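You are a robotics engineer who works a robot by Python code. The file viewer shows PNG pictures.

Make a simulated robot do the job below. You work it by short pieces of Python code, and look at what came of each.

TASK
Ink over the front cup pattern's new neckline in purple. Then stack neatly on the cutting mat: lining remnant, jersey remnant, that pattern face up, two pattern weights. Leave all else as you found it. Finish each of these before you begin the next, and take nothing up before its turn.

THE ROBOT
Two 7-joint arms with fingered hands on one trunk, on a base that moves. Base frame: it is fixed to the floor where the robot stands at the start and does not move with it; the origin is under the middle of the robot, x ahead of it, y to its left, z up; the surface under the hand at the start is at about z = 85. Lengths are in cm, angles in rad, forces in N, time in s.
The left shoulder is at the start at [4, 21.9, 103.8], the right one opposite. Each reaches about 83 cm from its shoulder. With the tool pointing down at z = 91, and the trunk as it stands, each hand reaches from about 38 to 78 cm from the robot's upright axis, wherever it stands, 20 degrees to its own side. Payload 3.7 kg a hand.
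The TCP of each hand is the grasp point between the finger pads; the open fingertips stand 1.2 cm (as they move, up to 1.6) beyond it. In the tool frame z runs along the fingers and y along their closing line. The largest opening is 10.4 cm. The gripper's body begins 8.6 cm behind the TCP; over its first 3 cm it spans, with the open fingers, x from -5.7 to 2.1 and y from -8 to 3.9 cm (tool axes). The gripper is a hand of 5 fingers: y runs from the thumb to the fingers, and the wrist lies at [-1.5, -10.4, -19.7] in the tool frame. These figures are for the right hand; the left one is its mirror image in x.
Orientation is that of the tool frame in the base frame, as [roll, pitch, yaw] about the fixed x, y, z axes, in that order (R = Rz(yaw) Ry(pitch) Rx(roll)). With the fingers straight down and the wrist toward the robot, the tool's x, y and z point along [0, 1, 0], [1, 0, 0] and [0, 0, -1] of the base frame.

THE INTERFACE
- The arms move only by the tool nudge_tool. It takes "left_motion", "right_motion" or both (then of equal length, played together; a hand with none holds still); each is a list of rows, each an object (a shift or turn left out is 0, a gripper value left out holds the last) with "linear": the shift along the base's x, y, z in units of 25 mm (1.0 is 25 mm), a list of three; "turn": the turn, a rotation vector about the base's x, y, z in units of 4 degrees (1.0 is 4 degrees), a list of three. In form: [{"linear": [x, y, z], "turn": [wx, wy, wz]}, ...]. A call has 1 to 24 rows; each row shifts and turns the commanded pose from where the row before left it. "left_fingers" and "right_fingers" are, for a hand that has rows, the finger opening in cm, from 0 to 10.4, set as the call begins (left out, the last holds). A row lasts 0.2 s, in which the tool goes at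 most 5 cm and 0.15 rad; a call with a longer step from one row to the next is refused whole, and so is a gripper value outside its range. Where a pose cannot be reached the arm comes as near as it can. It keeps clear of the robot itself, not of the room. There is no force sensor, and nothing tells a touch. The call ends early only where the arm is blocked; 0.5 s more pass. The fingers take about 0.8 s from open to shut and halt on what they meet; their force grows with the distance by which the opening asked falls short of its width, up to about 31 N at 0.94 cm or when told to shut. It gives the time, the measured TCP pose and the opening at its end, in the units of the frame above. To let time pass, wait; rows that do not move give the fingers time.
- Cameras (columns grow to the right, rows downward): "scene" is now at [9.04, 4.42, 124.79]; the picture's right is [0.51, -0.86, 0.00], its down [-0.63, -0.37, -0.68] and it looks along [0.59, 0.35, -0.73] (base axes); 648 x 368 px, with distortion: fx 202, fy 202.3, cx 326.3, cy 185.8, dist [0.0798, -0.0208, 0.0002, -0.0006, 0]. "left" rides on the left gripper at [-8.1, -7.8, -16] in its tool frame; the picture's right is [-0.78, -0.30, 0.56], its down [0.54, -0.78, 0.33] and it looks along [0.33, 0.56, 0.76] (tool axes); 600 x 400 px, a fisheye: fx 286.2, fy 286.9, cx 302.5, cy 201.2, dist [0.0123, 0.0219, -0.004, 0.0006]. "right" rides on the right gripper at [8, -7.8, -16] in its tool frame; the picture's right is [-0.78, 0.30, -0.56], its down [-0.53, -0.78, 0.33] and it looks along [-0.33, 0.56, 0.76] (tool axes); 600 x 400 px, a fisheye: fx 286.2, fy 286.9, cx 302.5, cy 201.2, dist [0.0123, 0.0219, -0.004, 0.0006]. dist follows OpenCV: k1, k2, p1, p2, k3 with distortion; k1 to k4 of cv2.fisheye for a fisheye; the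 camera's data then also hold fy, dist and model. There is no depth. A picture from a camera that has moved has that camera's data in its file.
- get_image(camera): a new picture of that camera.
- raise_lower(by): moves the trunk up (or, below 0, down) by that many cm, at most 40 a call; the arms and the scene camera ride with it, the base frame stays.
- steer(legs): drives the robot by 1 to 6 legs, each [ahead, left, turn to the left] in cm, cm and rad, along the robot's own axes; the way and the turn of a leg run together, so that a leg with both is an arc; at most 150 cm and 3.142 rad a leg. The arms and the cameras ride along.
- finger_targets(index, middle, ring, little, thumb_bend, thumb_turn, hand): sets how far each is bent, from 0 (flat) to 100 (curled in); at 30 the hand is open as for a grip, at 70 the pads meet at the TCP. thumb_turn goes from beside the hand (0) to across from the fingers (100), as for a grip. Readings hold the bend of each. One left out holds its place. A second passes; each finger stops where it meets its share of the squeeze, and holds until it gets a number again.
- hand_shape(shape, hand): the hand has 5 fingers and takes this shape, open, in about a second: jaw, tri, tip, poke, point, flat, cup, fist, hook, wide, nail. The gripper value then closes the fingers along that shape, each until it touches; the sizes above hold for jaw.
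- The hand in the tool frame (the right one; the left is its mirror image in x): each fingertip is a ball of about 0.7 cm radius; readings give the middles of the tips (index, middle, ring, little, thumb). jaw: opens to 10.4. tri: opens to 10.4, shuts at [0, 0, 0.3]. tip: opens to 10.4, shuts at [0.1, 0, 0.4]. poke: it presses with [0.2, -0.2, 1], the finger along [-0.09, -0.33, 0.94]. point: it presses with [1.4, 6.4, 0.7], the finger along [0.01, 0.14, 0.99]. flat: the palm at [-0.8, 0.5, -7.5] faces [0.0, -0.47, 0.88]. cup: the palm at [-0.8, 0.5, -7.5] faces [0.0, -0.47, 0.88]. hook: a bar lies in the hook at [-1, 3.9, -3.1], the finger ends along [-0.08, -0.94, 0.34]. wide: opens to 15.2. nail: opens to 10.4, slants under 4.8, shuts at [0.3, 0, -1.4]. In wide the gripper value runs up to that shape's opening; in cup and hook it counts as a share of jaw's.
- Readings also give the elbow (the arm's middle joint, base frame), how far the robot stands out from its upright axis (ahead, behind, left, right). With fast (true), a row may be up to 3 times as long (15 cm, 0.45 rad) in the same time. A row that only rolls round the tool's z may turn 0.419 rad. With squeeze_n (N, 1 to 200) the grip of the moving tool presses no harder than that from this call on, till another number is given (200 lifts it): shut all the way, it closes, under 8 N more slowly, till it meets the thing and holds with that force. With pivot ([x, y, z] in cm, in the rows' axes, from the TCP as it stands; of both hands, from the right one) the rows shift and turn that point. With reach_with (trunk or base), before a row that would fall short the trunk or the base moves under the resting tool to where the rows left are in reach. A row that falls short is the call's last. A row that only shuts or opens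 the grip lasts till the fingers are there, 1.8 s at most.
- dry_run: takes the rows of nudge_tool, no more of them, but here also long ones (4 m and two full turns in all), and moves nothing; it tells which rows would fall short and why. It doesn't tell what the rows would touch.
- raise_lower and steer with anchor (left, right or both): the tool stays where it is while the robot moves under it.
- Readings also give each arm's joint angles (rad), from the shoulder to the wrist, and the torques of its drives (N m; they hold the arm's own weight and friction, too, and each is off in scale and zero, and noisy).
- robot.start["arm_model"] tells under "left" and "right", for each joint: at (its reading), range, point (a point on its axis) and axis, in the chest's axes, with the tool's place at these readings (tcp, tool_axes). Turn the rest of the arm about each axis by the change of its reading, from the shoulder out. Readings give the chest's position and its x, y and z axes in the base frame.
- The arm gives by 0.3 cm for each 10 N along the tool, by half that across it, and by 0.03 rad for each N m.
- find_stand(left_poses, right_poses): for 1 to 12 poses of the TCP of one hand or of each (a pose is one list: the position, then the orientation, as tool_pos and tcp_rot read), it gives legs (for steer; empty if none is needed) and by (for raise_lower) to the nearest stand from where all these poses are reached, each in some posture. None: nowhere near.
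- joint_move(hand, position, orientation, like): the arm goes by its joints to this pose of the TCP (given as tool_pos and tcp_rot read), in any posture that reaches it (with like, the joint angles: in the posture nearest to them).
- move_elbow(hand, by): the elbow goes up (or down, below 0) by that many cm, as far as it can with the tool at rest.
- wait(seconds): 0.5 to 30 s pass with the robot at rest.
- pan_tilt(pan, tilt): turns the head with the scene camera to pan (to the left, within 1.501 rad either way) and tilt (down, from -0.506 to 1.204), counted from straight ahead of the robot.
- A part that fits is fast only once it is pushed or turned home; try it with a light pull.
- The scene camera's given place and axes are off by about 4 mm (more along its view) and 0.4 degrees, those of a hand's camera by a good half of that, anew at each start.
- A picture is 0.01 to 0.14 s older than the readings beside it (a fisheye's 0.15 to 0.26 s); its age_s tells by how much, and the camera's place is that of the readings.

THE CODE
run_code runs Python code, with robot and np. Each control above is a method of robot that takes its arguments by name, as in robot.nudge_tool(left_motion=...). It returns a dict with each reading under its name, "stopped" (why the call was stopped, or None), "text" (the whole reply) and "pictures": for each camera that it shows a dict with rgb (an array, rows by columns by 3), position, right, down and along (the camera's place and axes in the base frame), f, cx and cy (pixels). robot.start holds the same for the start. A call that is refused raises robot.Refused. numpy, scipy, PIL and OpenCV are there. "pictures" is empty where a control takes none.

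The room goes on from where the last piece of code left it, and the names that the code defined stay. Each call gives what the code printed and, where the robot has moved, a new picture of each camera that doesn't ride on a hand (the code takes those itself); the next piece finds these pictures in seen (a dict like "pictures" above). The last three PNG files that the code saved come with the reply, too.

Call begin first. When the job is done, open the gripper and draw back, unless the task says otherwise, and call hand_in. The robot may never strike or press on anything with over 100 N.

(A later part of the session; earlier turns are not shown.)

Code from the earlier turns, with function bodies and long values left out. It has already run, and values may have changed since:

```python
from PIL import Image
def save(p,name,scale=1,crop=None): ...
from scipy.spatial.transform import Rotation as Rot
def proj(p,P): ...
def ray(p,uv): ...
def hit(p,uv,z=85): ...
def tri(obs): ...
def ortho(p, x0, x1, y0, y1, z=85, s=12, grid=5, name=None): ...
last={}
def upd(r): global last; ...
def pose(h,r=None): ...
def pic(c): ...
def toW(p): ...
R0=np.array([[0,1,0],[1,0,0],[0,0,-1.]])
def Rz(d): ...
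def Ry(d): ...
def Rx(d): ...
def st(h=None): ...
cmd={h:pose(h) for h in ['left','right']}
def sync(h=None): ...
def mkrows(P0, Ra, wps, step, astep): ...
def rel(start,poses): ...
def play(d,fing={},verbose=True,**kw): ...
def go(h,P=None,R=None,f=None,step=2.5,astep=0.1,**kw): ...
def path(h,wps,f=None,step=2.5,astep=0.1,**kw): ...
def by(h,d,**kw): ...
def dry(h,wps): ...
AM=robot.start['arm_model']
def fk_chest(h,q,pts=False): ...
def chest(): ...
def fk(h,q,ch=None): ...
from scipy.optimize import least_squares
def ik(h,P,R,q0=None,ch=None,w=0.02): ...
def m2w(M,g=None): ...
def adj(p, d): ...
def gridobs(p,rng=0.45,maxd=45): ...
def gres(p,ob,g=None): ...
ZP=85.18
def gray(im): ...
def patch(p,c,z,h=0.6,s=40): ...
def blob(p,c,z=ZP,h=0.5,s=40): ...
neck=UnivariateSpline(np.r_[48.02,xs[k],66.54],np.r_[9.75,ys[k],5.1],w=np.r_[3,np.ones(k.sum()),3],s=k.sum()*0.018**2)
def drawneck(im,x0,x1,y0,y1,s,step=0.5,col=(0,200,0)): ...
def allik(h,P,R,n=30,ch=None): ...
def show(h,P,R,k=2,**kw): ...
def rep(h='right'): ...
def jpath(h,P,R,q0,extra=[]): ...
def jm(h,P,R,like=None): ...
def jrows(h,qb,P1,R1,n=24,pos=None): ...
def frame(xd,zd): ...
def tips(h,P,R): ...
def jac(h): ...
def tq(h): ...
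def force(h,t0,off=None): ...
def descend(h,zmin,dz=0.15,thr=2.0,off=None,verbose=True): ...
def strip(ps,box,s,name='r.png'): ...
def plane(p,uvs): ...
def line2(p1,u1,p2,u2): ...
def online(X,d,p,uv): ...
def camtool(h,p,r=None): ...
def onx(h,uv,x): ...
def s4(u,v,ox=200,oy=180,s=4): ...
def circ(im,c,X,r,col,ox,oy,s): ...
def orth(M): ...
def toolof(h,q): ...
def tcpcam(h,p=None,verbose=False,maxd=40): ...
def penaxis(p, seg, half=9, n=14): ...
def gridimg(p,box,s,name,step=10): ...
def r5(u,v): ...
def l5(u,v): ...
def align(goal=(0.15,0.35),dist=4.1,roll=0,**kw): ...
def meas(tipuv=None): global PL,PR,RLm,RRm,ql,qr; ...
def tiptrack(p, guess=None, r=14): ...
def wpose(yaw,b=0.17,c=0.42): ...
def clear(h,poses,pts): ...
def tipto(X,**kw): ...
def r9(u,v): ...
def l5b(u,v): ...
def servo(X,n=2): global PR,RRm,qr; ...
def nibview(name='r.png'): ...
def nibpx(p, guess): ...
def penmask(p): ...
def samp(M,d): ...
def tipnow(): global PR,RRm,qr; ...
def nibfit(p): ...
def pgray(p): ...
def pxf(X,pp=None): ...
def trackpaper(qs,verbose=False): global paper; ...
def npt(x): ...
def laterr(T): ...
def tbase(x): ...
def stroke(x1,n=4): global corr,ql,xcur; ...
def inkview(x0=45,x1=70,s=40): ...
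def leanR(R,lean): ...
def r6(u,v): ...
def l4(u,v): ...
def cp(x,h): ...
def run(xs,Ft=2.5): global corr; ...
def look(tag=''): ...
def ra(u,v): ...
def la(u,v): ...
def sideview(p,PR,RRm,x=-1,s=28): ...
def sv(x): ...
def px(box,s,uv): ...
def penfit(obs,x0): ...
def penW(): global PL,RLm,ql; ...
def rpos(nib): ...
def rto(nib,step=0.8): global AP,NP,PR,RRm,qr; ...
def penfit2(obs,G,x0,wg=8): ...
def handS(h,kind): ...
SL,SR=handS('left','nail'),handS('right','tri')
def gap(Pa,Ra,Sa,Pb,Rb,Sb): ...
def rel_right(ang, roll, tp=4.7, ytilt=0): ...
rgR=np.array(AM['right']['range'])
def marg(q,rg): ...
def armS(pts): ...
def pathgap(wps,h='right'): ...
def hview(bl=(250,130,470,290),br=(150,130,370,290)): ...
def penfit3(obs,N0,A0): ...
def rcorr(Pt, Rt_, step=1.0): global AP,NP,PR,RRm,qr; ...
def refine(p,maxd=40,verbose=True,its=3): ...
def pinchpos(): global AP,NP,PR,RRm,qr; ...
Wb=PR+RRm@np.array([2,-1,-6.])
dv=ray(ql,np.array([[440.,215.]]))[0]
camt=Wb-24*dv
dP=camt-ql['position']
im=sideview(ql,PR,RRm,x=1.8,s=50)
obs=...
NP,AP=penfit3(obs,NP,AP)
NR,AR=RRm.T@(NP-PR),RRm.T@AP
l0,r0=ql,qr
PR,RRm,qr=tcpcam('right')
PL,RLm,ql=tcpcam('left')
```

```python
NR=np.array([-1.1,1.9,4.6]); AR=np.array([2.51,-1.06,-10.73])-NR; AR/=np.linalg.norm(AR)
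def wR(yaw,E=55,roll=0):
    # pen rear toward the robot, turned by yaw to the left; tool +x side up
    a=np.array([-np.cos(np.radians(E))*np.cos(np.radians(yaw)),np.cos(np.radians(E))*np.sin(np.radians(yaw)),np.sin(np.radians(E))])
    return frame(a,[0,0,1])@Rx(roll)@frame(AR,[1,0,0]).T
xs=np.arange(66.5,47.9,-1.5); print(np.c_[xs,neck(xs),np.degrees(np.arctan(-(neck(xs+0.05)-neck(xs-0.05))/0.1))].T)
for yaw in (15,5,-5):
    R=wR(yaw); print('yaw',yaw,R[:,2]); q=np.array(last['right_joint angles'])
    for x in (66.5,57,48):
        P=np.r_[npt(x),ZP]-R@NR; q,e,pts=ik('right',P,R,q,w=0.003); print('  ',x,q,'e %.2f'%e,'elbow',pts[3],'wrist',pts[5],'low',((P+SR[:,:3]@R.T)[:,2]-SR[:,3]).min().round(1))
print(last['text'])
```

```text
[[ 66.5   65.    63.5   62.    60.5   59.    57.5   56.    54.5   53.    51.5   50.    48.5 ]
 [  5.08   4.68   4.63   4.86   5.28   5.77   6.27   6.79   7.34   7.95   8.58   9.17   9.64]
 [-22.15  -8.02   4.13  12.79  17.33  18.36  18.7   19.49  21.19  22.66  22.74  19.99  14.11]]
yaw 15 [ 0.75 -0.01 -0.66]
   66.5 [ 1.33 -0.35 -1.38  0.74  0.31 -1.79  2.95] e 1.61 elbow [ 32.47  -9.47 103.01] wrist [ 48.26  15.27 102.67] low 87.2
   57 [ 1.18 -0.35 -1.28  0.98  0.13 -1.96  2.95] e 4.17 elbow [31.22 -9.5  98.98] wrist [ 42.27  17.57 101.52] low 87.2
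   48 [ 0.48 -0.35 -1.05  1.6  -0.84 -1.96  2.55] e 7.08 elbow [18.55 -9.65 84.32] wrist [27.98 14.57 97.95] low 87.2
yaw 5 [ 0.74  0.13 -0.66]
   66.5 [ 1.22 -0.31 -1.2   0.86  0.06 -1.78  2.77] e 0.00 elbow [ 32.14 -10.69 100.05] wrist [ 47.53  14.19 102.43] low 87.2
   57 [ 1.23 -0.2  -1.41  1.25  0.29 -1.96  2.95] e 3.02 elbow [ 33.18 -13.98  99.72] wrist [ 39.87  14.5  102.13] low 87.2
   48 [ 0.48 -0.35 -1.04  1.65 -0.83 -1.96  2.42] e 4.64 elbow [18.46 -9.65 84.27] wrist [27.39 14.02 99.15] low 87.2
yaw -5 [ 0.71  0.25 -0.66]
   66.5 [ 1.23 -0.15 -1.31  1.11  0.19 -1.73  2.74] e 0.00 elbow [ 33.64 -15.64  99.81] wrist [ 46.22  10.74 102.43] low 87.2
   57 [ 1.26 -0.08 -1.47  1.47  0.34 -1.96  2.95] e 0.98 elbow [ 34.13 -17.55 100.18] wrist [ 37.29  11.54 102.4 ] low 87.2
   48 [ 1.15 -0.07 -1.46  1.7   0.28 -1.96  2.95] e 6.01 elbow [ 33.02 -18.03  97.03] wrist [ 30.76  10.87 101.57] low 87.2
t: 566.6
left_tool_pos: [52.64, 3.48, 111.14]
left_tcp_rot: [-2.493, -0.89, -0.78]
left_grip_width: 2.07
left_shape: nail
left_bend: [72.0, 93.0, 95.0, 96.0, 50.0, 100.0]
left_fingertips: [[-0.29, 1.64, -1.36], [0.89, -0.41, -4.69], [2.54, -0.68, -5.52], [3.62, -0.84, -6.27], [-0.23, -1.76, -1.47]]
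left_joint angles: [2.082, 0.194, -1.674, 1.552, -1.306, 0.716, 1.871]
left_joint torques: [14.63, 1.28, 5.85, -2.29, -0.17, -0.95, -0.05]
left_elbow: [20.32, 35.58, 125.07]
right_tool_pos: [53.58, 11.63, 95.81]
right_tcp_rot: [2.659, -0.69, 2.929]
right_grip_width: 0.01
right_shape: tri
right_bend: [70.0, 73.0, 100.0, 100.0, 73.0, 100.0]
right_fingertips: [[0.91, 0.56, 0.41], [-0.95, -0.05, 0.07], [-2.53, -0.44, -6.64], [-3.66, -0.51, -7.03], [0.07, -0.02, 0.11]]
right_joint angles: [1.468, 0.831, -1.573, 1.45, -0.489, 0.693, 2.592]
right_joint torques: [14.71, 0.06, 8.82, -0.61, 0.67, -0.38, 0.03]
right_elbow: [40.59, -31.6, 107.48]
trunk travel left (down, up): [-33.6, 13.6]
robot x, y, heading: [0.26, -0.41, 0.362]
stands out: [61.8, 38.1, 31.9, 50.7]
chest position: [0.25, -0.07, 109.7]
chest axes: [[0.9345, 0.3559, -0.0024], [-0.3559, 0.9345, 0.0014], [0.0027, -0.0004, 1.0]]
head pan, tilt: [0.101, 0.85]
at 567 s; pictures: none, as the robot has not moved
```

```python
c0_,C0_=chest(); print(c0_,C0_)
def chs_(bx,by_,hd,z=None): return (np.array([bx,by_,c0_[2] if z is None else z]),Rz(hd)@C0_)
def evalR(ch,yaws,E=55,seed=(1.2,0.5,-1.2,1.0,0,-1.0,2.3),pr_=False):
    q=np.array(seed); ms=[]
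    for x,yaw in zip((66.5,57,48),yaws):
        R=wR(yaw,E); P=np.r_[npt(x),ZP]-R@NR; q,e,pts=ik('right',P,R,q,ch,w=0.002); m=marg(q,rgR)-e; ms.append(m)
        if pr_: print('  ',x,q,'e %.2f'%e,'elbow',pts[3],'wrist',pts[5])
    return np.round(ms,2)
for bx,by_,hd in [(0,25,0),(-5,25,0),(0,20,-20),(0,25,-30),(-5,30,-20),(0,35,-20),(0,35,-35),(-4,40,-15),(-6,35,0)]:
    print((bx,by_,hd),evalR(chs_(bx,by_,hd),(0,12,12),pr_=True))
```

```text
[  0.21  -0.15 109.7 ] [[ 1. -0.  0.]
 [ 0.  1. -0.]
 [-0.  0.  1.]]
   66.5 [ 1.05  0.49 -1.07  1.64  0.18 -1.72  2.56] e 0.00 elbow [ 29.5  -10.36  96.14] wrist [ 46.8   12.5  102.43]
   57 [ 1.17  0.57 -1.34  1.92  0.36 -1.96  2.95] e 2.56 elbow [ 29.81 -12.42  99.24] wrist [ 39.56  15.09 102.32]
   48 [ 0.94  0.67 -1.24  2.27  0.22 -1.96  2.95] e 7.02 elbow [ 25.4  -15.35  94.87] wrist [ 30.26  12.96 100.89]
(0, 25, 0) [ 0.29 -2.51 -6.97]
   66.5 [ 1.12  0.4  -1.07  1.4   0.18 -1.58  2.51] e 0.00 elbow [26.24 -7.82 97.34] wrist [ 46.8   12.5  102.43]
   57 [ 1.24  0.44 -1.37  1.69  0.37 -1.96  2.95] e 0.13 elbow [ 27.02  -8.84 100.37] wrist [ 39.32  17.73 102.42]
   48 [ 1.09  0.57 -1.3   2.05  0.31 -1.96  2.95] e 5.14 elbow [ 23.8  -12.67  97.32] wrist [ 30.7   15.5  101.83]
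(-5, 25, 0) [ 0.43 -0.08 -5.09]
   66.5 [ 1.15 -0.12 -1.18  1.16  0.1  -1.53  2.49] e 0.00 elbow [25.21 -6.82 97.69] wrist [ 46.8   12.5  102.43]
   57 [ 1.17 -0.09 -1.36  1.46  0.19 -1.96  2.82] e 0.00 elbow [25.16 -7.45 97.83] wrist [ 39.3   17.85 102.42]
   48 [ 1.18  0.05 -1.48  1.83  0.32 -1.96  2.95] e 4.95 elbow [ 24.01 -11.85  97.83] wrist [ 31.24  16.3  101.95]
(0, 20, -20) [ 0.29  0.05 -4.9 ]
   66.5 [ 1.19 -0.24 -1.2   0.99  0.14 -1.35  2.39] e 0.00 elbow [21.66 -2.26 98.99] wrist [ 46.8   12.5  102.43]
   57 [ 1.07 -0.19 -1.25  1.39  0.02 -1.82  2.6 ] e 0.00 elbow [19.93 -3.07 95.47] wrist [ 39.3   17.85 102.43]
   48 [ 0.57 -0.31 -1.02  1.74 -0.61 -1.96  2.18] e 0.00 elbow [12.69  5.18 85.29] wrist [ 30.32  21.22 102.43]
(0, 25, -30) [0.16 0.19 0.05]
   66.5 [ 1.23 -0.03 -1.13  0.93  0.19 -1.27  2.35] e 0.00 elbow [20.34  0.09 99.76] wrist [ 46.8   12.5  102.43]
   57 [ 1.11  0.05 -1.16  1.37  0.08 -1.74  2.58] e 0.00 elbow [18.31 -1.69 96.2 ] wrist [ 39.3   17.85 102.43]
   48 [ 1.27  0.18 -1.48  1.76  0.37 -1.96  2.95] e 0.35 elbow [ 18.28  -5.79 100.28] wrist [ 30.37  20.87 102.42]
(-5, 30, -20) [ 0.38  0.26 -0.3 ]
   66.5 [ 1.16  0.22 -1.14  1.29  0.24 -1.37  2.37] e 0.00 elbow [21.68 -2.01 97.93] wrist [ 46.8   12.5  102.43]
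   57 [ 1.06  0.27 -1.16  1.67  0.12 -1.81  2.59] e 0.00 elbow [19.73 -2.78 95.18] wrist [ 39.3   17.85 102.43]
   48 [ 1.23  0.41 -1.47  2.03  0.37 -1.96  2.95] e 1.07 elbow [19.01 -6.98 99.91] wrist [ 30.32  19.99 102.4 ]
(0, 35, -20) [ 0.63  0.19 -1.02]
   66.5 [ 1.23 -0.18 -1.17  0.89  0.23 -1.16  2.25] e 0.00 elbow [18.85  3.91 99.93] wrist [ 46.8   12.5  102.43]
   57 [ 1.1  -0.05 -1.21  1.39  0.09 -1.65  2.49] e 0.00 elbow [15.94  1.33 95.91] wrist [ 39.3   17.85 102.43]
   48 [ 1.    0.05 -1.26  1.81  0.05 -1.93  2.57] e 0.00 elbow [12.98 -0.49 92.95] wrist [ 30.32  21.22 102.43]
(0, 35, -35) [0.22 0.35 0.08]
   66.5 [ 1.19  0.33 -1.1   1.15  0.29 -1.23  2.29] e 0.00 elbow [19.64  1.87 99.14] wrist [ 46.8   12.5  102.43]
   57 [ 1.08  0.42 -1.1   1.58  0.18 -1.68  2.55] e 0.00 elbow [16.91 -0.16 96.44] wrist [ 39.3   17.85 102.43]
   48 [ 0.98  0.5  -1.12  1.97  0.15 -1.94  2.65] e 0.00 elbow [14.07 -1.87 94.41] wrist [ 30.32  21.22 102.43]
(-4, 40, -15) [0.71 0.33 0.06]
   66.5 [ 1.12  0.61 -1.05  1.39  0.28 -1.41  2.43] e 0.00 elbow [22.68 -3.77 98.58] wrist [ 46.8   12.5  102.43]
   57 [ 1.02  0.64 -1.05  1.75  0.2  -1.84  2.68] e 0.00 elbow [21.17 -4.47 96.58] wrist [ 39.3   17.85 102.43]
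   48 [ 1.12  0.78 -1.29  2.11  0.36 -1.96  2.95] e 1.73 elbow [19.67 -8.03 99.55] wrist [ 30.27  19.19 102.36]
(-6, 35, 0) [ 0.57  0.16 -1.68]
at 567 s; pictures: none, as the robot has not moved
```

```python
import itertools
out=[]
for z,by_,hd,bx in itertools.product((110,116,122),(0,15,25,35),(0,-15,-30),(-5,0)):
    ch=chs_(bx,by_,hd,z); m=evalR(ch,(-3,8,8),E=50,seed=(1.4,0.5,-1.5,1.2,0.3,-1.2,2.3)); out.append((m.min(),z,by_,hd,bx,m))
out.sort(key=lambda r:-r[0])
for o in out[:14]: print(o)
print([o for o in out if o[2]==0 and o[3]==0])
o=out[0]; evalR(chs_(o[4],o[2],o[3],o[1]),(-3,8,8),E=50,seed=(1.4,0.5,-1.5,1.2,0.3,-1.2,2.3),pr_=True)
```

```text
(np.float64(0.19), 110, 35, -30, -5, array([0.27, 0.3 , 0.19]))
(np.float64(0.15), 110, 35, -30, 0, array([0.47, 0.25, 0.15]))
(np.float64(0.15), 116, 35, -30, -5, array([0.21, 0.24, 0.15]))
(np.float64(0.12), 116, 35, -30, 0, array([0.43, 0.21, 0.12]))
(np.float64(0.09), 110, 35, -15, -5, array([0.45, 0.2 , 0.09]))
(np.float64(0.08), 110, 25, -30, -5, array([0.08, 0.22, 0.11]))
(np.float64(0.08), 122, 35, -30, 0, array([0.35, 0.16, 0.08]))
(np.float64(0.05), 116, 15, 0, -5, array([0.14, 0.05, 0.05]))
(np.float64(0.05), 116, 15, 0, 0, array([0.09, 0.05, 0.05]))
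(np.float64(0.05), 116, 15, -15, -5, array([0.22, 0.05, 0.05]))
(np.float64(0.05), 116, 15, -15, 0, array([0.18, 0.05, 0.05]))
(np.float64(0.05), 116, 25, 0, -5, array([0.18, 0.05, 0.05]))
(np.float64(0.05), 116, 25, 0, 0, array([0.12, 0.05, 0.05]))
(np.float64(0.05), 116, 25, -15, -5, array([0.29, 0.09, 0.05]))
[(np.float64(-1.2), 122, 0, 0, -5, array([-0.39, -0.79, -1.2 ])), (np.float64(-1.2), 122, 0, 0, 0, array([ 0.05,  0.05, -1.2 ])), (np.float64(-1.81), 116, 0, 0, -5, array([ 0.11,  0.05, -1.81])), (np.float64(-2.63), 116, 0, 0, 0, array([ 0.05,  0.05, -2.63])), (np.float64(-3.43), 110, 0, 0, -5, array([ 0.16,  0.05, -3.43])), (np.float64(-4.33), 110, 0, 0, 0, array([ 0.12, -1.32, -4.33]))]
   66.5 [ 1.33 -0.13 -1.41  0.73  0.39 -0.92  2.4 ] e 0.00 elbow [ 16.69   3.95 102.78] wrist [ 45.01  11.38 100.64]
   57 [ 1.26  0.05 -1.44  1.32  0.24 -1.45  2.7 ] e 0.00 elbow [ 13.77  -0.98 100.33] wrist [ 37.13  16.78 100.64]
   48 [ 1.19  0.17 -1.47  1.75  0.2  -1.74  2.81] e 0.00 elbow [11.22 -3.73 98.48] wrist [ 28.15  20.15 100.64]
at 567 s; pictures: none, as the robot has not moved
```

```python
def bestm(h,P,R,ch,seed):
    rg=np.array(AM[h]['range'])
    def f(q):
        p,Rr,_=fk(h,q,ch); m=np.minimum(q-rg[:,0],rg[:,1]-q)
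        return np.r_[p-P,20*Rot.from_matrix(Rr@R.T).as_rotvec(),0.15*np.exp(-m/0.25)]
    s=least_squares(f,np.clip(seed,rg[:,0]+.06,rg[:,1]-.06),bounds=(rg[:,0]+.02,rg[:,1]-.02)); return s.x,np.linalg.norm(s.fun[:6]),fk(h,s.x,ch)[2]
def evalF(ch,yaws,E,seed,pr_=False):
    q=np.array(seed,float); ms=[]
    for x,yaw in zip((66.5,57,48),yaws):
        R=wR(yaw,E); P=np.r_[npt(x),ZP]-R@NR; q,e,pts=bestm('right',P,R,ch,q); ms.append(marg(q,rgR)-e)
        if pr_: print('  ',x,q,'e %.2f'%e,'elbow',pts[3],'wrist',pts[5])
    return np.round(ms,2)
for name,seed in (('hi',(1.9,0.3,-2.0,1.2,-2.0,1.5,0.0)),('lo',(0.6,0.2,-0.5,1.2,2.3,1.5,-1.0))):
  for z,by_,hd,bx in [(110,0,0,0),(122,0,0,0),(110,25,0,0),(120,25,0,0),(110,25,-20,0),(120,25,-20,0),(115,35,-25,-3)]:
    print(name,(z,by_,hd,bx),evalF(chs_(bx,by_,hd,z),(-3,8,8),50,seed,True))
```

```text
66.5 [ 1.57 -0.17 -1.91  1.12 -2.4   1.57  0.04] e 0.00 elbow [ 34.88 -14.84 109.12] wrist [ 45.    11.37 100.64]
   57 [ 1.64 -0.32 -1.99  1.24 -2.14  1.83  0.36] e 0.00 elbow [ 33.45 -10.36 111.2 ] wrist [ 37.13  16.77 100.64]
   48 [ 1.63 -0.38 -1.91  1.45 -2.08  1.99  0.56] e 1.06 elbow [ 32.67  -8.55 111.  ] wrist [ 28.3   18.75 101.16]
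hi (110, 0, 0, 0) [ 0.23  0.08 -1.04]
   66.5 [ 1.31 -0.26 -2.02  0.86 -2.54  1.41  0.11] e 0.00 elbow [ 32.85 -12.18 113.25] wrist [ 45.    11.37 100.64]
   57 [ 1.24 -0.34 -1.95  1.   -2.53  1.78  0.31] e 0.00 elbow [ 31.41  -9.75 111.83] wrist [ 37.13  16.77 100.64]
   48 [ 1.17 -0.38 -1.93  1.21 -2.55  1.99  0.45] e 0.67 elbow [ 30.1   -8.52 110.09] wrist [ 28.23  19.28 100.86]
hi (122, 0, 0, 0) [ 0.14  0.06 -0.65]
   66.5 [ 1.75  0.52 -2.13  1.72 -2.51  1.36  0.12] e 0.00 elbow [ 32.09 -11.41 113.88] wrist [ 45.    11.37 100.64]
   57 [ 1.84  0.38 -2.21  1.97 -2.3   1.68  0.49] e 0.00 elbow [ 33.26  -7.47 116.72] wrist [ 37.13  16.78 100.64]
   48 [ 1.97  0.15 -2.31  2.21 -2.06  1.72  0.88] e 0.00 elbow [ 33.63  -0.34 120.93] wrist [ 28.15  20.14 100.64]
hi (110, 25, 0, 0) [0.36 0.33 0.26]
   66.5 [ 1.58  0.42 -2.25  1.56 -2.63  1.27  0.3 ] e 0.00 elbow [ 33.59  -8.61 118.86] wrist [ 45.01  11.37 100.64]
   57 [ 1.57  0.35 -2.24  1.81 -2.5   1.66  0.56] e 0.00 elbow [ 34.35  -6.35 118.49] wrist [ 37.13  16.78 100.64]
   48 [ 1.62  0.15 -2.36  2.04 -2.32  1.8   0.9 ] e 0.00 elbow [ 35.56  -0.53 120.1 ] wrist [ 28.15  20.14 100.64]
hi (120, 25, 0, 0) [0.23 0.33 0.2 ]
   66.5 [ 1.67  0.05 -2.05  1.33 -2.44  1.18 -0.05] e 0.00 elbow [ 26.03  -7.76 112.26] wrist [ 45.    11.37 100.64]
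   57 [ 1.74  0.02 -2.07  1.65 -2.35  1.55  0.27] e 0.00 elbow [ 26.14  -6.77 114.28] wrist [ 37.13  16.77 100.64]
   48 [ 1.87 -0.09 -2.14  1.95 -2.19  1.68  0.58] e 0.00 elbow [ 26.24  -3.39 118.08] wrist [ 28.15  20.14 100.64]
hi (110, 25, -20, 0) [0.42 0.42 0.31]
   66.5 [ 1.49 -0.03 -2.18  1.16 -2.57  1.08  0.08] e 0.00 elbow [ 26.66  -5.29 116.36] wrist [ 45.    11.37 100.64]
   57 [ 1.51 -0.04 -2.16  1.5  -2.52  1.5   0.34] e 0.00 elbow [ 26.73  -5.28 116.98] wrist [ 37.13  16.77 100.64]
   48 [ 1.54 -0.09 -2.22  1.8  -2.45  1.72  0.59] e 0.00 elbow [ 27.21  -3.58 117.89] wrist [ 28.15  20.14 100.64]
hi (120, 25, -20, 0) [0.29 0.34 0.29]
   66.5 [ 1.53  0.02 -2.08  0.98 -2.49  0.85 -0.21] e 0.00 elbow [ 20.4    0.85 112.7 ] wrist [ 45.    11.37 100.64]
   57 [ 1.63  0.09 -2.14  1.46 -2.51  1.28  0.15] e 0.00 elbow [ 19.5   -1.25 115.66] wrist [ 37.13  16.77 100.64]
   48 [ 1.69  0.12 -2.19  1.84 -2.52  1.52  0.39] e 0.00 elbow [ 18.97  -2.06 117.5 ] wrist [ 28.15  20.14 100.64]
hi (115, 35, -25, -3) [0.37 0.35 0.35]
   66.5 [ 0.89 -0.31 -0.83  1.12  2.64  1.66 -0.68] e 0.00 elbow [ 27.94 -11.02  92.33] wrist [ 45.    11.37 100.64]
   57 [ 0.79 -0.38 -0.97  1.27  2.53  1.99 -0.54] e 0.53 elbow [25.08 -8.7  90.4 ] wrist [ 36.98  16.21 100.35]
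   48 [ 0.48 -0.38 -1.08  1.57  2.25  1.99 -0.63] e 3.63 elbow [18.15 -8.6  84.98] wrist [26.8  16.07 98.32]
lo (110, 0, 0, 0) [ 0.09 -0.51 -3.61]
   66.5 [ 0.79 -0.31 -0.93  0.86  2.61  1.43 -0.43] e 0.00 elbow [ 25.93 -10.9  101.95] wrist [ 45.    11.37 100.64]
   57 [ 0.69 -0.37 -1.09  1.    2.59  1.8  -0.26] e 0.00 elbow [ 23.16  -9.04 100.31] wrist [ 37.12  16.77 100.64]
   48 [ 0.55 -0.38 -1.24  1.2   2.54  1.99 -0.22] e 0.49 elbow [19.52 -8.47 97.88] wrist [ 27.98  19.5  100.54]
lo (122, 0, 0, 0) [ 0.09  0.03 -0.47]
   66.5 [ 0.53 -0.08 -0.19  1.72  2.57  1.42 -1.34] e 0.00 elbow [21.63  5.94 83.74] wrist [ 45.    11.37 100.64]
   57 [ 0.38 -0.1  -0.4   1.97  2.33  1.71 -1.18] e 0.00 elbow [17.25  6.96 81.4 ] wrist [ 37.12  16.77 100.64]
   48 [ 0.15 -0.19 -0.57  2.21  2.09  1.78 -1.22] e 0.00 elbow [10.29 10.   79.67] wrist [ 28.14  20.14 100.64]
lo (110, 25, 0, 0) [0.29 0.3  0.21]
   66.5 [ 0.4  -0.03 -0.24  1.56  2.54  1.2  -1.14] e 0.00 elbow [17.99  4.43 91.5 ] wrist [ 45.    11.37 100.64]
   57 [ 0.25  0.01 -0.48  1.81  2.37  1.54 -0.89] e 0.00 elbow [13.4   3.45 89.64] wrist [ 37.12  16.77 100.64]
   48 [ 0.02 -0.03 -0.6   2.04  2.18  1.62 -0.89] e 0.00 elbow [ 6.12  5.13 88.35] wrist [ 28.14  20.14 100.64]
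lo (120, 25, 0, 0) [0.32 0.42 0.37]
   66.5 [ 0.73 -0.24 -0.54  1.33  2.68  1.32 -1.17] e 0.00 elbow [19.49  3.54 88.42] wrist [ 45.    11.37 100.64]
   57 [ 0.6  -0.18 -0.76  1.65  2.54  1.69 -0.98] e 0.00 elbow [16.09  3.29 85.24] wrist [ 37.12  16.77 100.64]
   48 [ 0.34 -0.23 -0.86  1.95  2.3   1.8  -1.09] e 0.00 elbow [ 9.93  7.12 81.66] wrist [ 28.14  20.14 100.64]
lo (110, 25, -20, 0) [0.16 0.22 0.17]
   66.5 [ 0.64 -0.19 -0.62  1.16  2.62  1.1  -0.98] e 0.00 elbow [17.24  2.95 96.2 ] wrist [ 45.    11.37 100.64]
   57 [ 0.48 -0.12 -0.83  1.5   2.51  1.49 -0.78] e 0.00 elbow [12.73  2.43 92.87] wrist [ 37.12  16.77 100.64]
   48 [ 0.25 -0.09 -0.93  1.8   2.34  1.62 -0.82] e 0.00 elbow [ 6.14  4.   89.83] wrist [ 28.14  20.14 100.64]
lo (120, 25, -20, 0) [0.21 0.28 0.31]
   66.5 [ 0.81 -0.26 -0.33  0.98  2.69  0.95 -1.29] e 0.00 elbow [16.14 11.55 95.31] wrist [ 45.    11.37 100.64]
   57 [ 0.58 -0.15 -0.59  1.46  2.6   1.34 -1.06] e 0.00 elbow [10.49 10.91 89.8 ] wrist [ 37.12  16.78 100.64]
   48 [ 0.36 -0.08 -0.7   1.84  2.52  1.52 -1.08] e 0.00 elbow [ 4.19 11.55 86.01] wrist [ 28.14  20.14 100.64]
lo (115, 35, -25, -3) [0.14 0.25 0.32]
at 567 s; pictures: none, as the robot has not moved
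```

```python
go('left',[46,2,112],None,step=2)
go('left',[48,22,108],Rz(-90)@R0,step=2.5)
go('right',[54,-8,104],None,step=1.5); rep('right'); st()
r1=pic('right')
upd(robot.pan_tilt(pan=0.6,tilt=1.2)); p=pic('scene'); save(p,'a.png',2)
ortho(p,-40,100,-50,110,z=0,s=6,grid=20,name='o1.png')
upd(robot.pan_tilt(pan=0.1,tilt=0.85)); strip([qr,r1],(260,140,430,300),4,'r.png')
```

```text
left at [ 45.95   1.68 112.12] err [-0.05 -0.32  0.12] aerr [-0.16  0.21 -0.27] w 2.07 t 569.0
left at [ 47.97  21.9  108.09] err [-0.03 -0.1   0.09] aerr [-0.03  0.17 -0.29] w 2.07 t 573.0
right at [ 53.92  -7.86 103.94] err [-0.08  0.14 -0.06] aerr [ 0.   -0.01 -0.43] w 0.01 t 575.1
w 0.01 bend [69.0, 73.0, 100.0, 100.0, 73.0, 100.0] tips [[0.89, 0.49, 0.46], [-0.84, -0.25, 0.11], [-2.53, -0.44, -6.64], [-3.66, -0.51, -7.03], [0.22, -0.08, 0.07]] tq [14.34, -0.74, 8.98, -1.12, 0.67, -0.53, -0.04]
left [ 47.97  21.91 108.09] rel [ -0.16   0.11 -90.23] w 2.07 nail q [2.082, 0.846, -1.785, 1.36, -0.719, 1.477, 2.119] elbow [ 23.82  44.24 120.48]
right [ 53.92  -7.86 103.94] rel [47.87 -5.   44.17] w 0.01 tri q [1.653, 0.84, -1.597, 1.477, -0.511, 0.74, 2.77] elbow [ 26.99 -43.9  111.72]
at 578 s; pictures: scene, a.png, o1.png, r.png
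```

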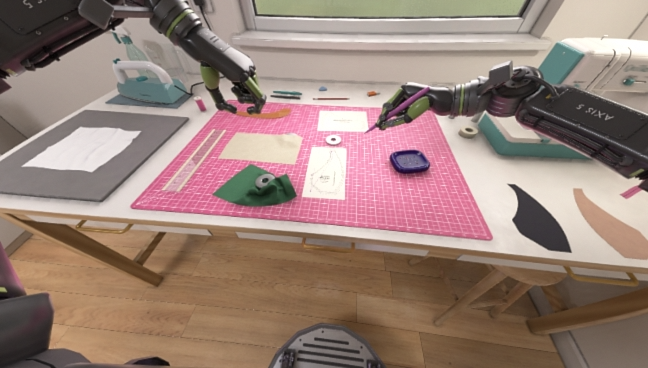

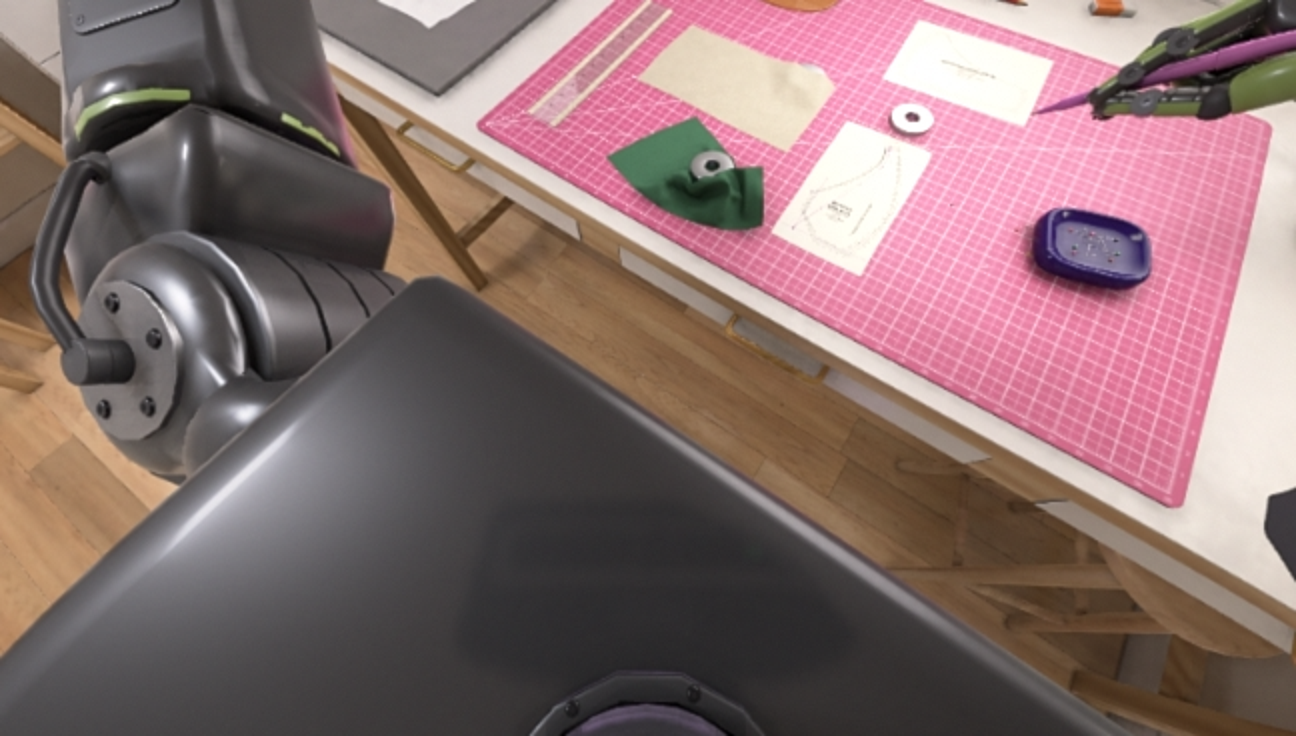

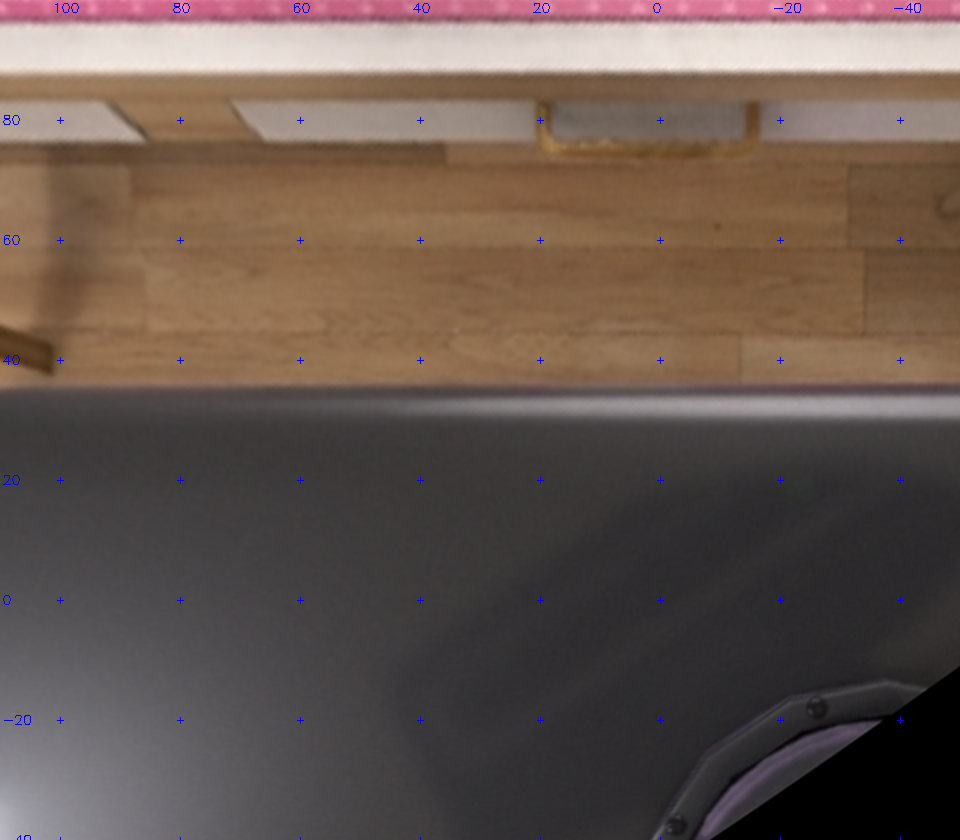

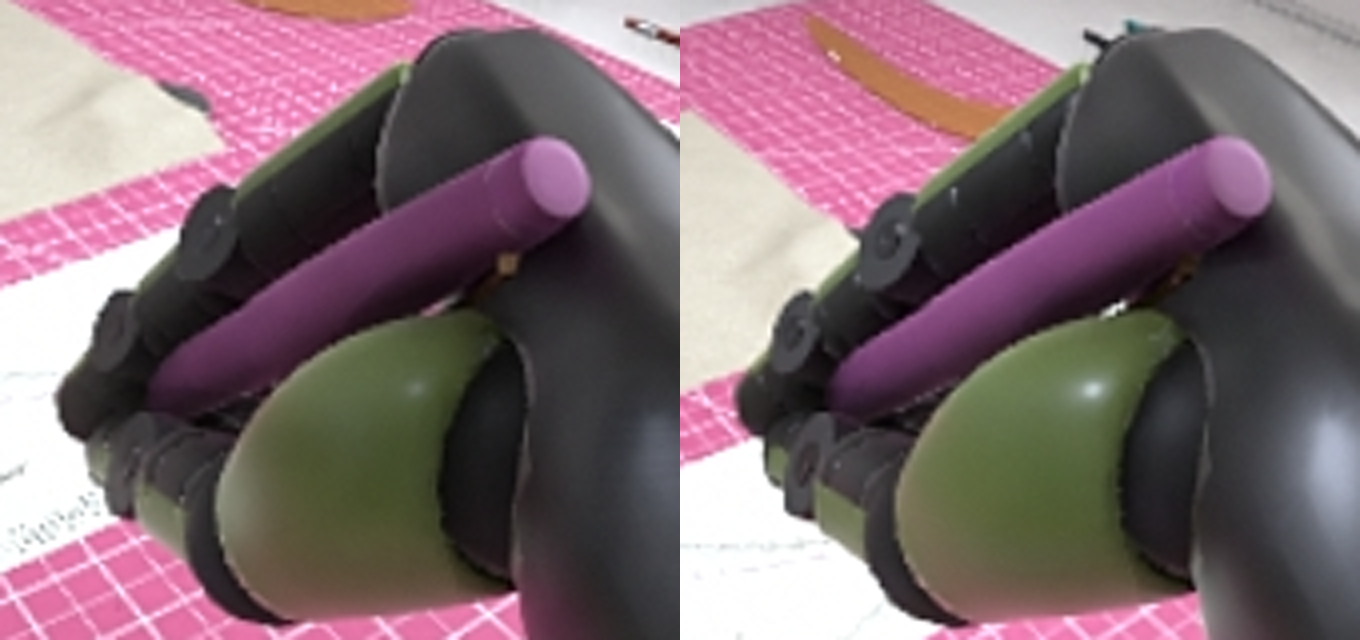

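```python
print(hit(p,px((0,0),2,(38,385)),0))
r=upd(robot.steer(legs=[[0,25,0],[0,0,-0.349]])); sync(); st(); print(chest(), [l for l in r['text'].split('\n') if l.startswith(('robot','stands','t:'))]); rep('right')
PR,RRm,qr=tcpcam('right',verbose=True); PL,RLm,ql=tcpcam('left',verbose=True); strip([ql,qr],(0,0,600,400),1.5,'a.png')
```

```text
[-64.76 187.32   0.  ]
left [ 52.56  28.82 108.08] rel [  -0.2    0.1 -110. ] w 2.07 nail q [2.084, 0.848, -1.787, 1.363, -0.721, 1.471, 2.126] elbow [ 37.52  58.47 120.47]
right [ 48.01  -1.06 104.01] rel [ 45.4  -12.96  25.23] w 0.01 tri q [1.653, 0.84, -1.595, 1.473, -0.51, 0.744, 2.768] elbow [ 10.13 -25.93 111.71]
(array([  0.32,  24.93, 109.8 ]), array([[ 0.94,  0.34,  0.  ],
       [-0.34,  0.94, -0.  ],
       [-0.  , -0.  ,  1.  ]])) ['t: 580.9', 'robot x, y, heading: [-8.77, 23.51, 0.016]', 'stands out: [61.5, 38.1, 51.4, 50.7]']
w 0.01 bend [69.0, 73.0, 100.0, 100.0, 73.0, 100.0] tips [[0.89, 0.49, 0.46], [-0.84, -0.25, 0.11], [-2.53, -0.44, -6.64], [-3.66, -0.51, -7.03], [0.22, -0.08, 0.07]] tq [14.95, -1.23, 8.9, -1.74, 0.64, -0.47, 0.0]
n 140 / 140 dpos [ 0.15 -0.35 -0.11]
n 101 / 103 dpos [-0.11 -0.04  0.  ]
at 581 s; pictures: scene, a.png
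```

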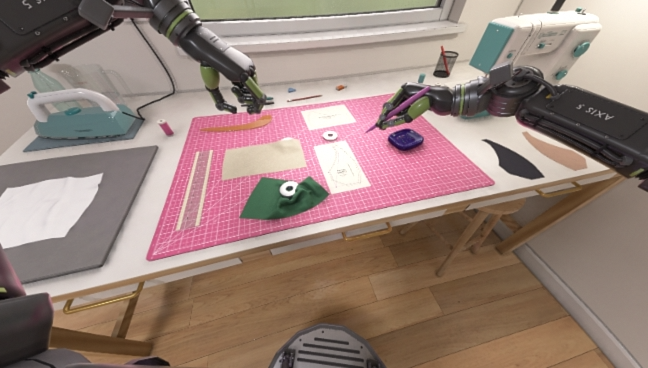

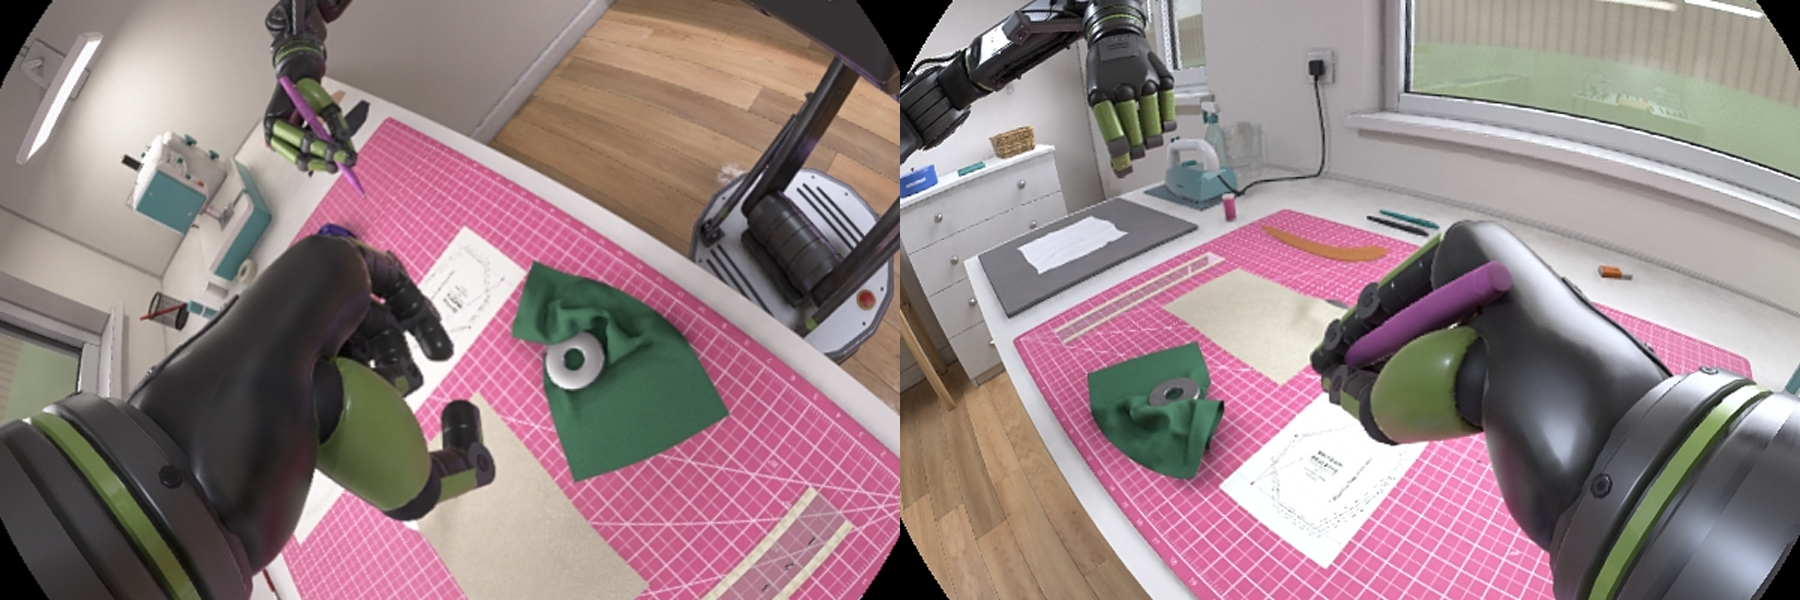

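```python
Rw=wR(0,50); Pw=np.array([60,-4,100])-Rw@NR
qW,e,pts=bestm('right',Pw,Rw,chest(),np.array([1.75,0.1,-2.05,1.4,-2.4,1.3,0.1])); print(qW,e,pts[3])
rows=jrows('right',qW,Pw,Rw,n=24,pos='lin')
for P,R in rows[::3]+rows[-1:]: print(P,'nib',P+R@NR,'axis',R@AR,'x',R[:,0],'low %.1f'%((P+SR[:,:3]@R.T)[:,2]-SR[:,3]).min())
print(max(np.linalg.norm(Rot.from_matrix(rows[i+1][1]@rows[i][1].T).as_rotvec()) for i in range(23)))
print(robot.dry_run(right_motion=rel(cmd['right'],rows))['text'])
```

```text
[ 1.98  0.41 -1.92  1.72 -2.25  1.32 -0.22] 6.613245173327285e-05 [ 18.59 -17.01 121.05]
[ 48.37  -1.14 104.  ] nib [ 50.78   1.81 100.62] axis [-0.33 -0.53  0.78] x [-0.58  0.66  0.48] low 102.1
[ 49.47  -1.38 103.98] nib [ 52.19   0.75 100.23] axis [-0.46 -0.28  0.85] x [-0.84  0.54 -0.01] low 102.2
[ 50.56  -1.63 103.95] nib [ 53.65  -0.05 100.22] axis [-0.61 -0.12  0.78] x [-0.91  0.13 -0.4 ] low 102.6
[ 51.66  -1.87 103.93] nib [ 55.01  -0.55 100.33] axis [-0.74 -0.09  0.67] x [-0.74 -0.4  -0.53] low 101.6
[ 52.75  -2.11 103.9 ] nib [ 56.18  -0.88 100.34] axis [-0.8  -0.14  0.58] x [-0.4  -0.84 -0.37] low 101.0
[ 53.85  -2.36 103.88] nib [ 57.19  -1.3  100.18] axis [-0.78 -0.22  0.58] x [ 0.01 -1.    0.02] low 100.8
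[ 54.94  -2.6  103.85] nib [58.15 -2.02 99.94] axis [-0.73 -0.23  0.65] x [ 0.35 -0.82  0.45] low 100.7
[ 56.04  -2.84 103.83] nib [59.21 -3.12 99.85] axis [-0.67 -0.13  0.73] x [ 0.56 -0.37  0.74] low 101.2
[ 56.77  -3.01 103.81] nib [ 60.  -4. 100.] axis [-0.64 -0.    0.77] x [0.6 0.  0.8] low 101.8
0.20525327728024215
every row is in reach
right fingertips at the last pose, as now bent (base frame): [[55.2, 17.0, 104.2], [53.6, 17.1, 103.0], [48.1, 13.9, 105.7], [47.0, 13.5, 105.1], [54.2, 17.2, 103.9]]
at 581 s; pictures: scene
```

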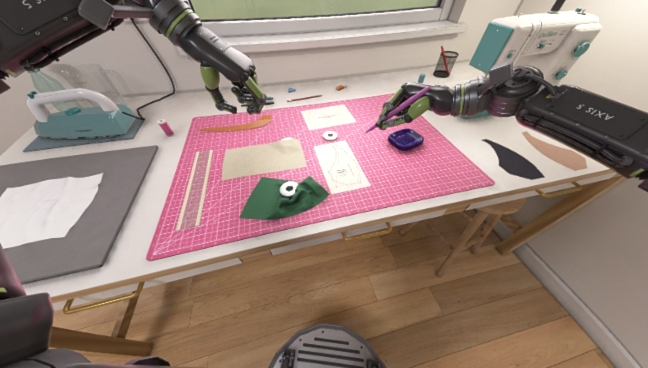

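```python
go('right',[50,-8,98],None,step=1.5)
Pw=np.array([58,-7,94])-Rw@NR
qW,e,pts=bestm('right',Pw,Rw,chest(),qW); print(qW,e)
rows=jrows('right',qW,Pw,Rw,n=48,pos='lin'); print(min(((P+SR[:,:3]@R.T)[:,2]-SR[:,3]).min() for P,R in rows))
play({'right':rows[:24]}); r2=pic('right'); st('right'); rep('right')
play({'right':rows[24:]}); st('right'); rep('right')
PR,RRm,qr=tcpcam('right',verbose=True); strip([r1,r2,qr],(260,140,430,300),3.4,'r.png'); save(qr,'a.png',2)
```

```text
right at [49.87 -8.22 97.88] err [-0.13 -0.22 -0.12] aerr [ 0.07 -0.    0.02] w 0.01 t 582.6
[ 1.9   0.5  -2.    1.82 -2.4   1.28 -0.12] 0.00020721335151817637
94.78030307863959
right at [52.35 -7.21 97.98] err [-0.03 -0.2   0.07] aerr [0.04 0.13 0.15] w 0.01 t 588.5
right [52.35 -7.21 97.98] rel [-56.37  -3.59 123.22] w 0.01 tri q [1.831, 0.517, -1.693, 1.351, -1.306, 1.283, 1.201] elbow [ 17.48 -19.76 117.06]
w 0.01 bend [69.0, 73.0, 100.0, 100.0, 73.0, 100.0] tips [[0.89, 0.49, 0.46], [-0.84, -0.25, 0.11], [-2.53, -0.44, -6.64], [-3.66, -0.51, -7.03], [0.22, -0.08, 0.07]] tq [15.84, -0.69, 8.0, -2.73, 0.07, -0.36, -0.03]
right at [54.66 -6.37 98.1 ] err [-0.11 -0.36  0.29] aerr [-0.07  0.13  0.02] w 0.01 t 593.7
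right [54.66 -6.37 98.1 ] rel [ 48.39 -32.86 -77.77] w 0.01 tri q [2.046, 0.449, -2.189, 1.829, -2.335, 1.164, -0.014] elbow [ 17.05 -17.66 122.15]
w 0.01 bend [69.0, 73.0, 100.0, 100.0, 73.0, 100.0] tips [[0.89, 0.49, 0.46], [-0.84, -0.25, 0.11], [-2.53, -0.44, -6.64], [-3.66, -0.51, -7.03], [0.22, -0.08, 0.07]] tq [14.68, -0.45, 7.32, -3.71, -1.01, 0.35, 0.01]
n 202 / 204 dpos [-0.13 -0.02 -0.05]
at 594 s; pictures: scene, r.png, a.png
```

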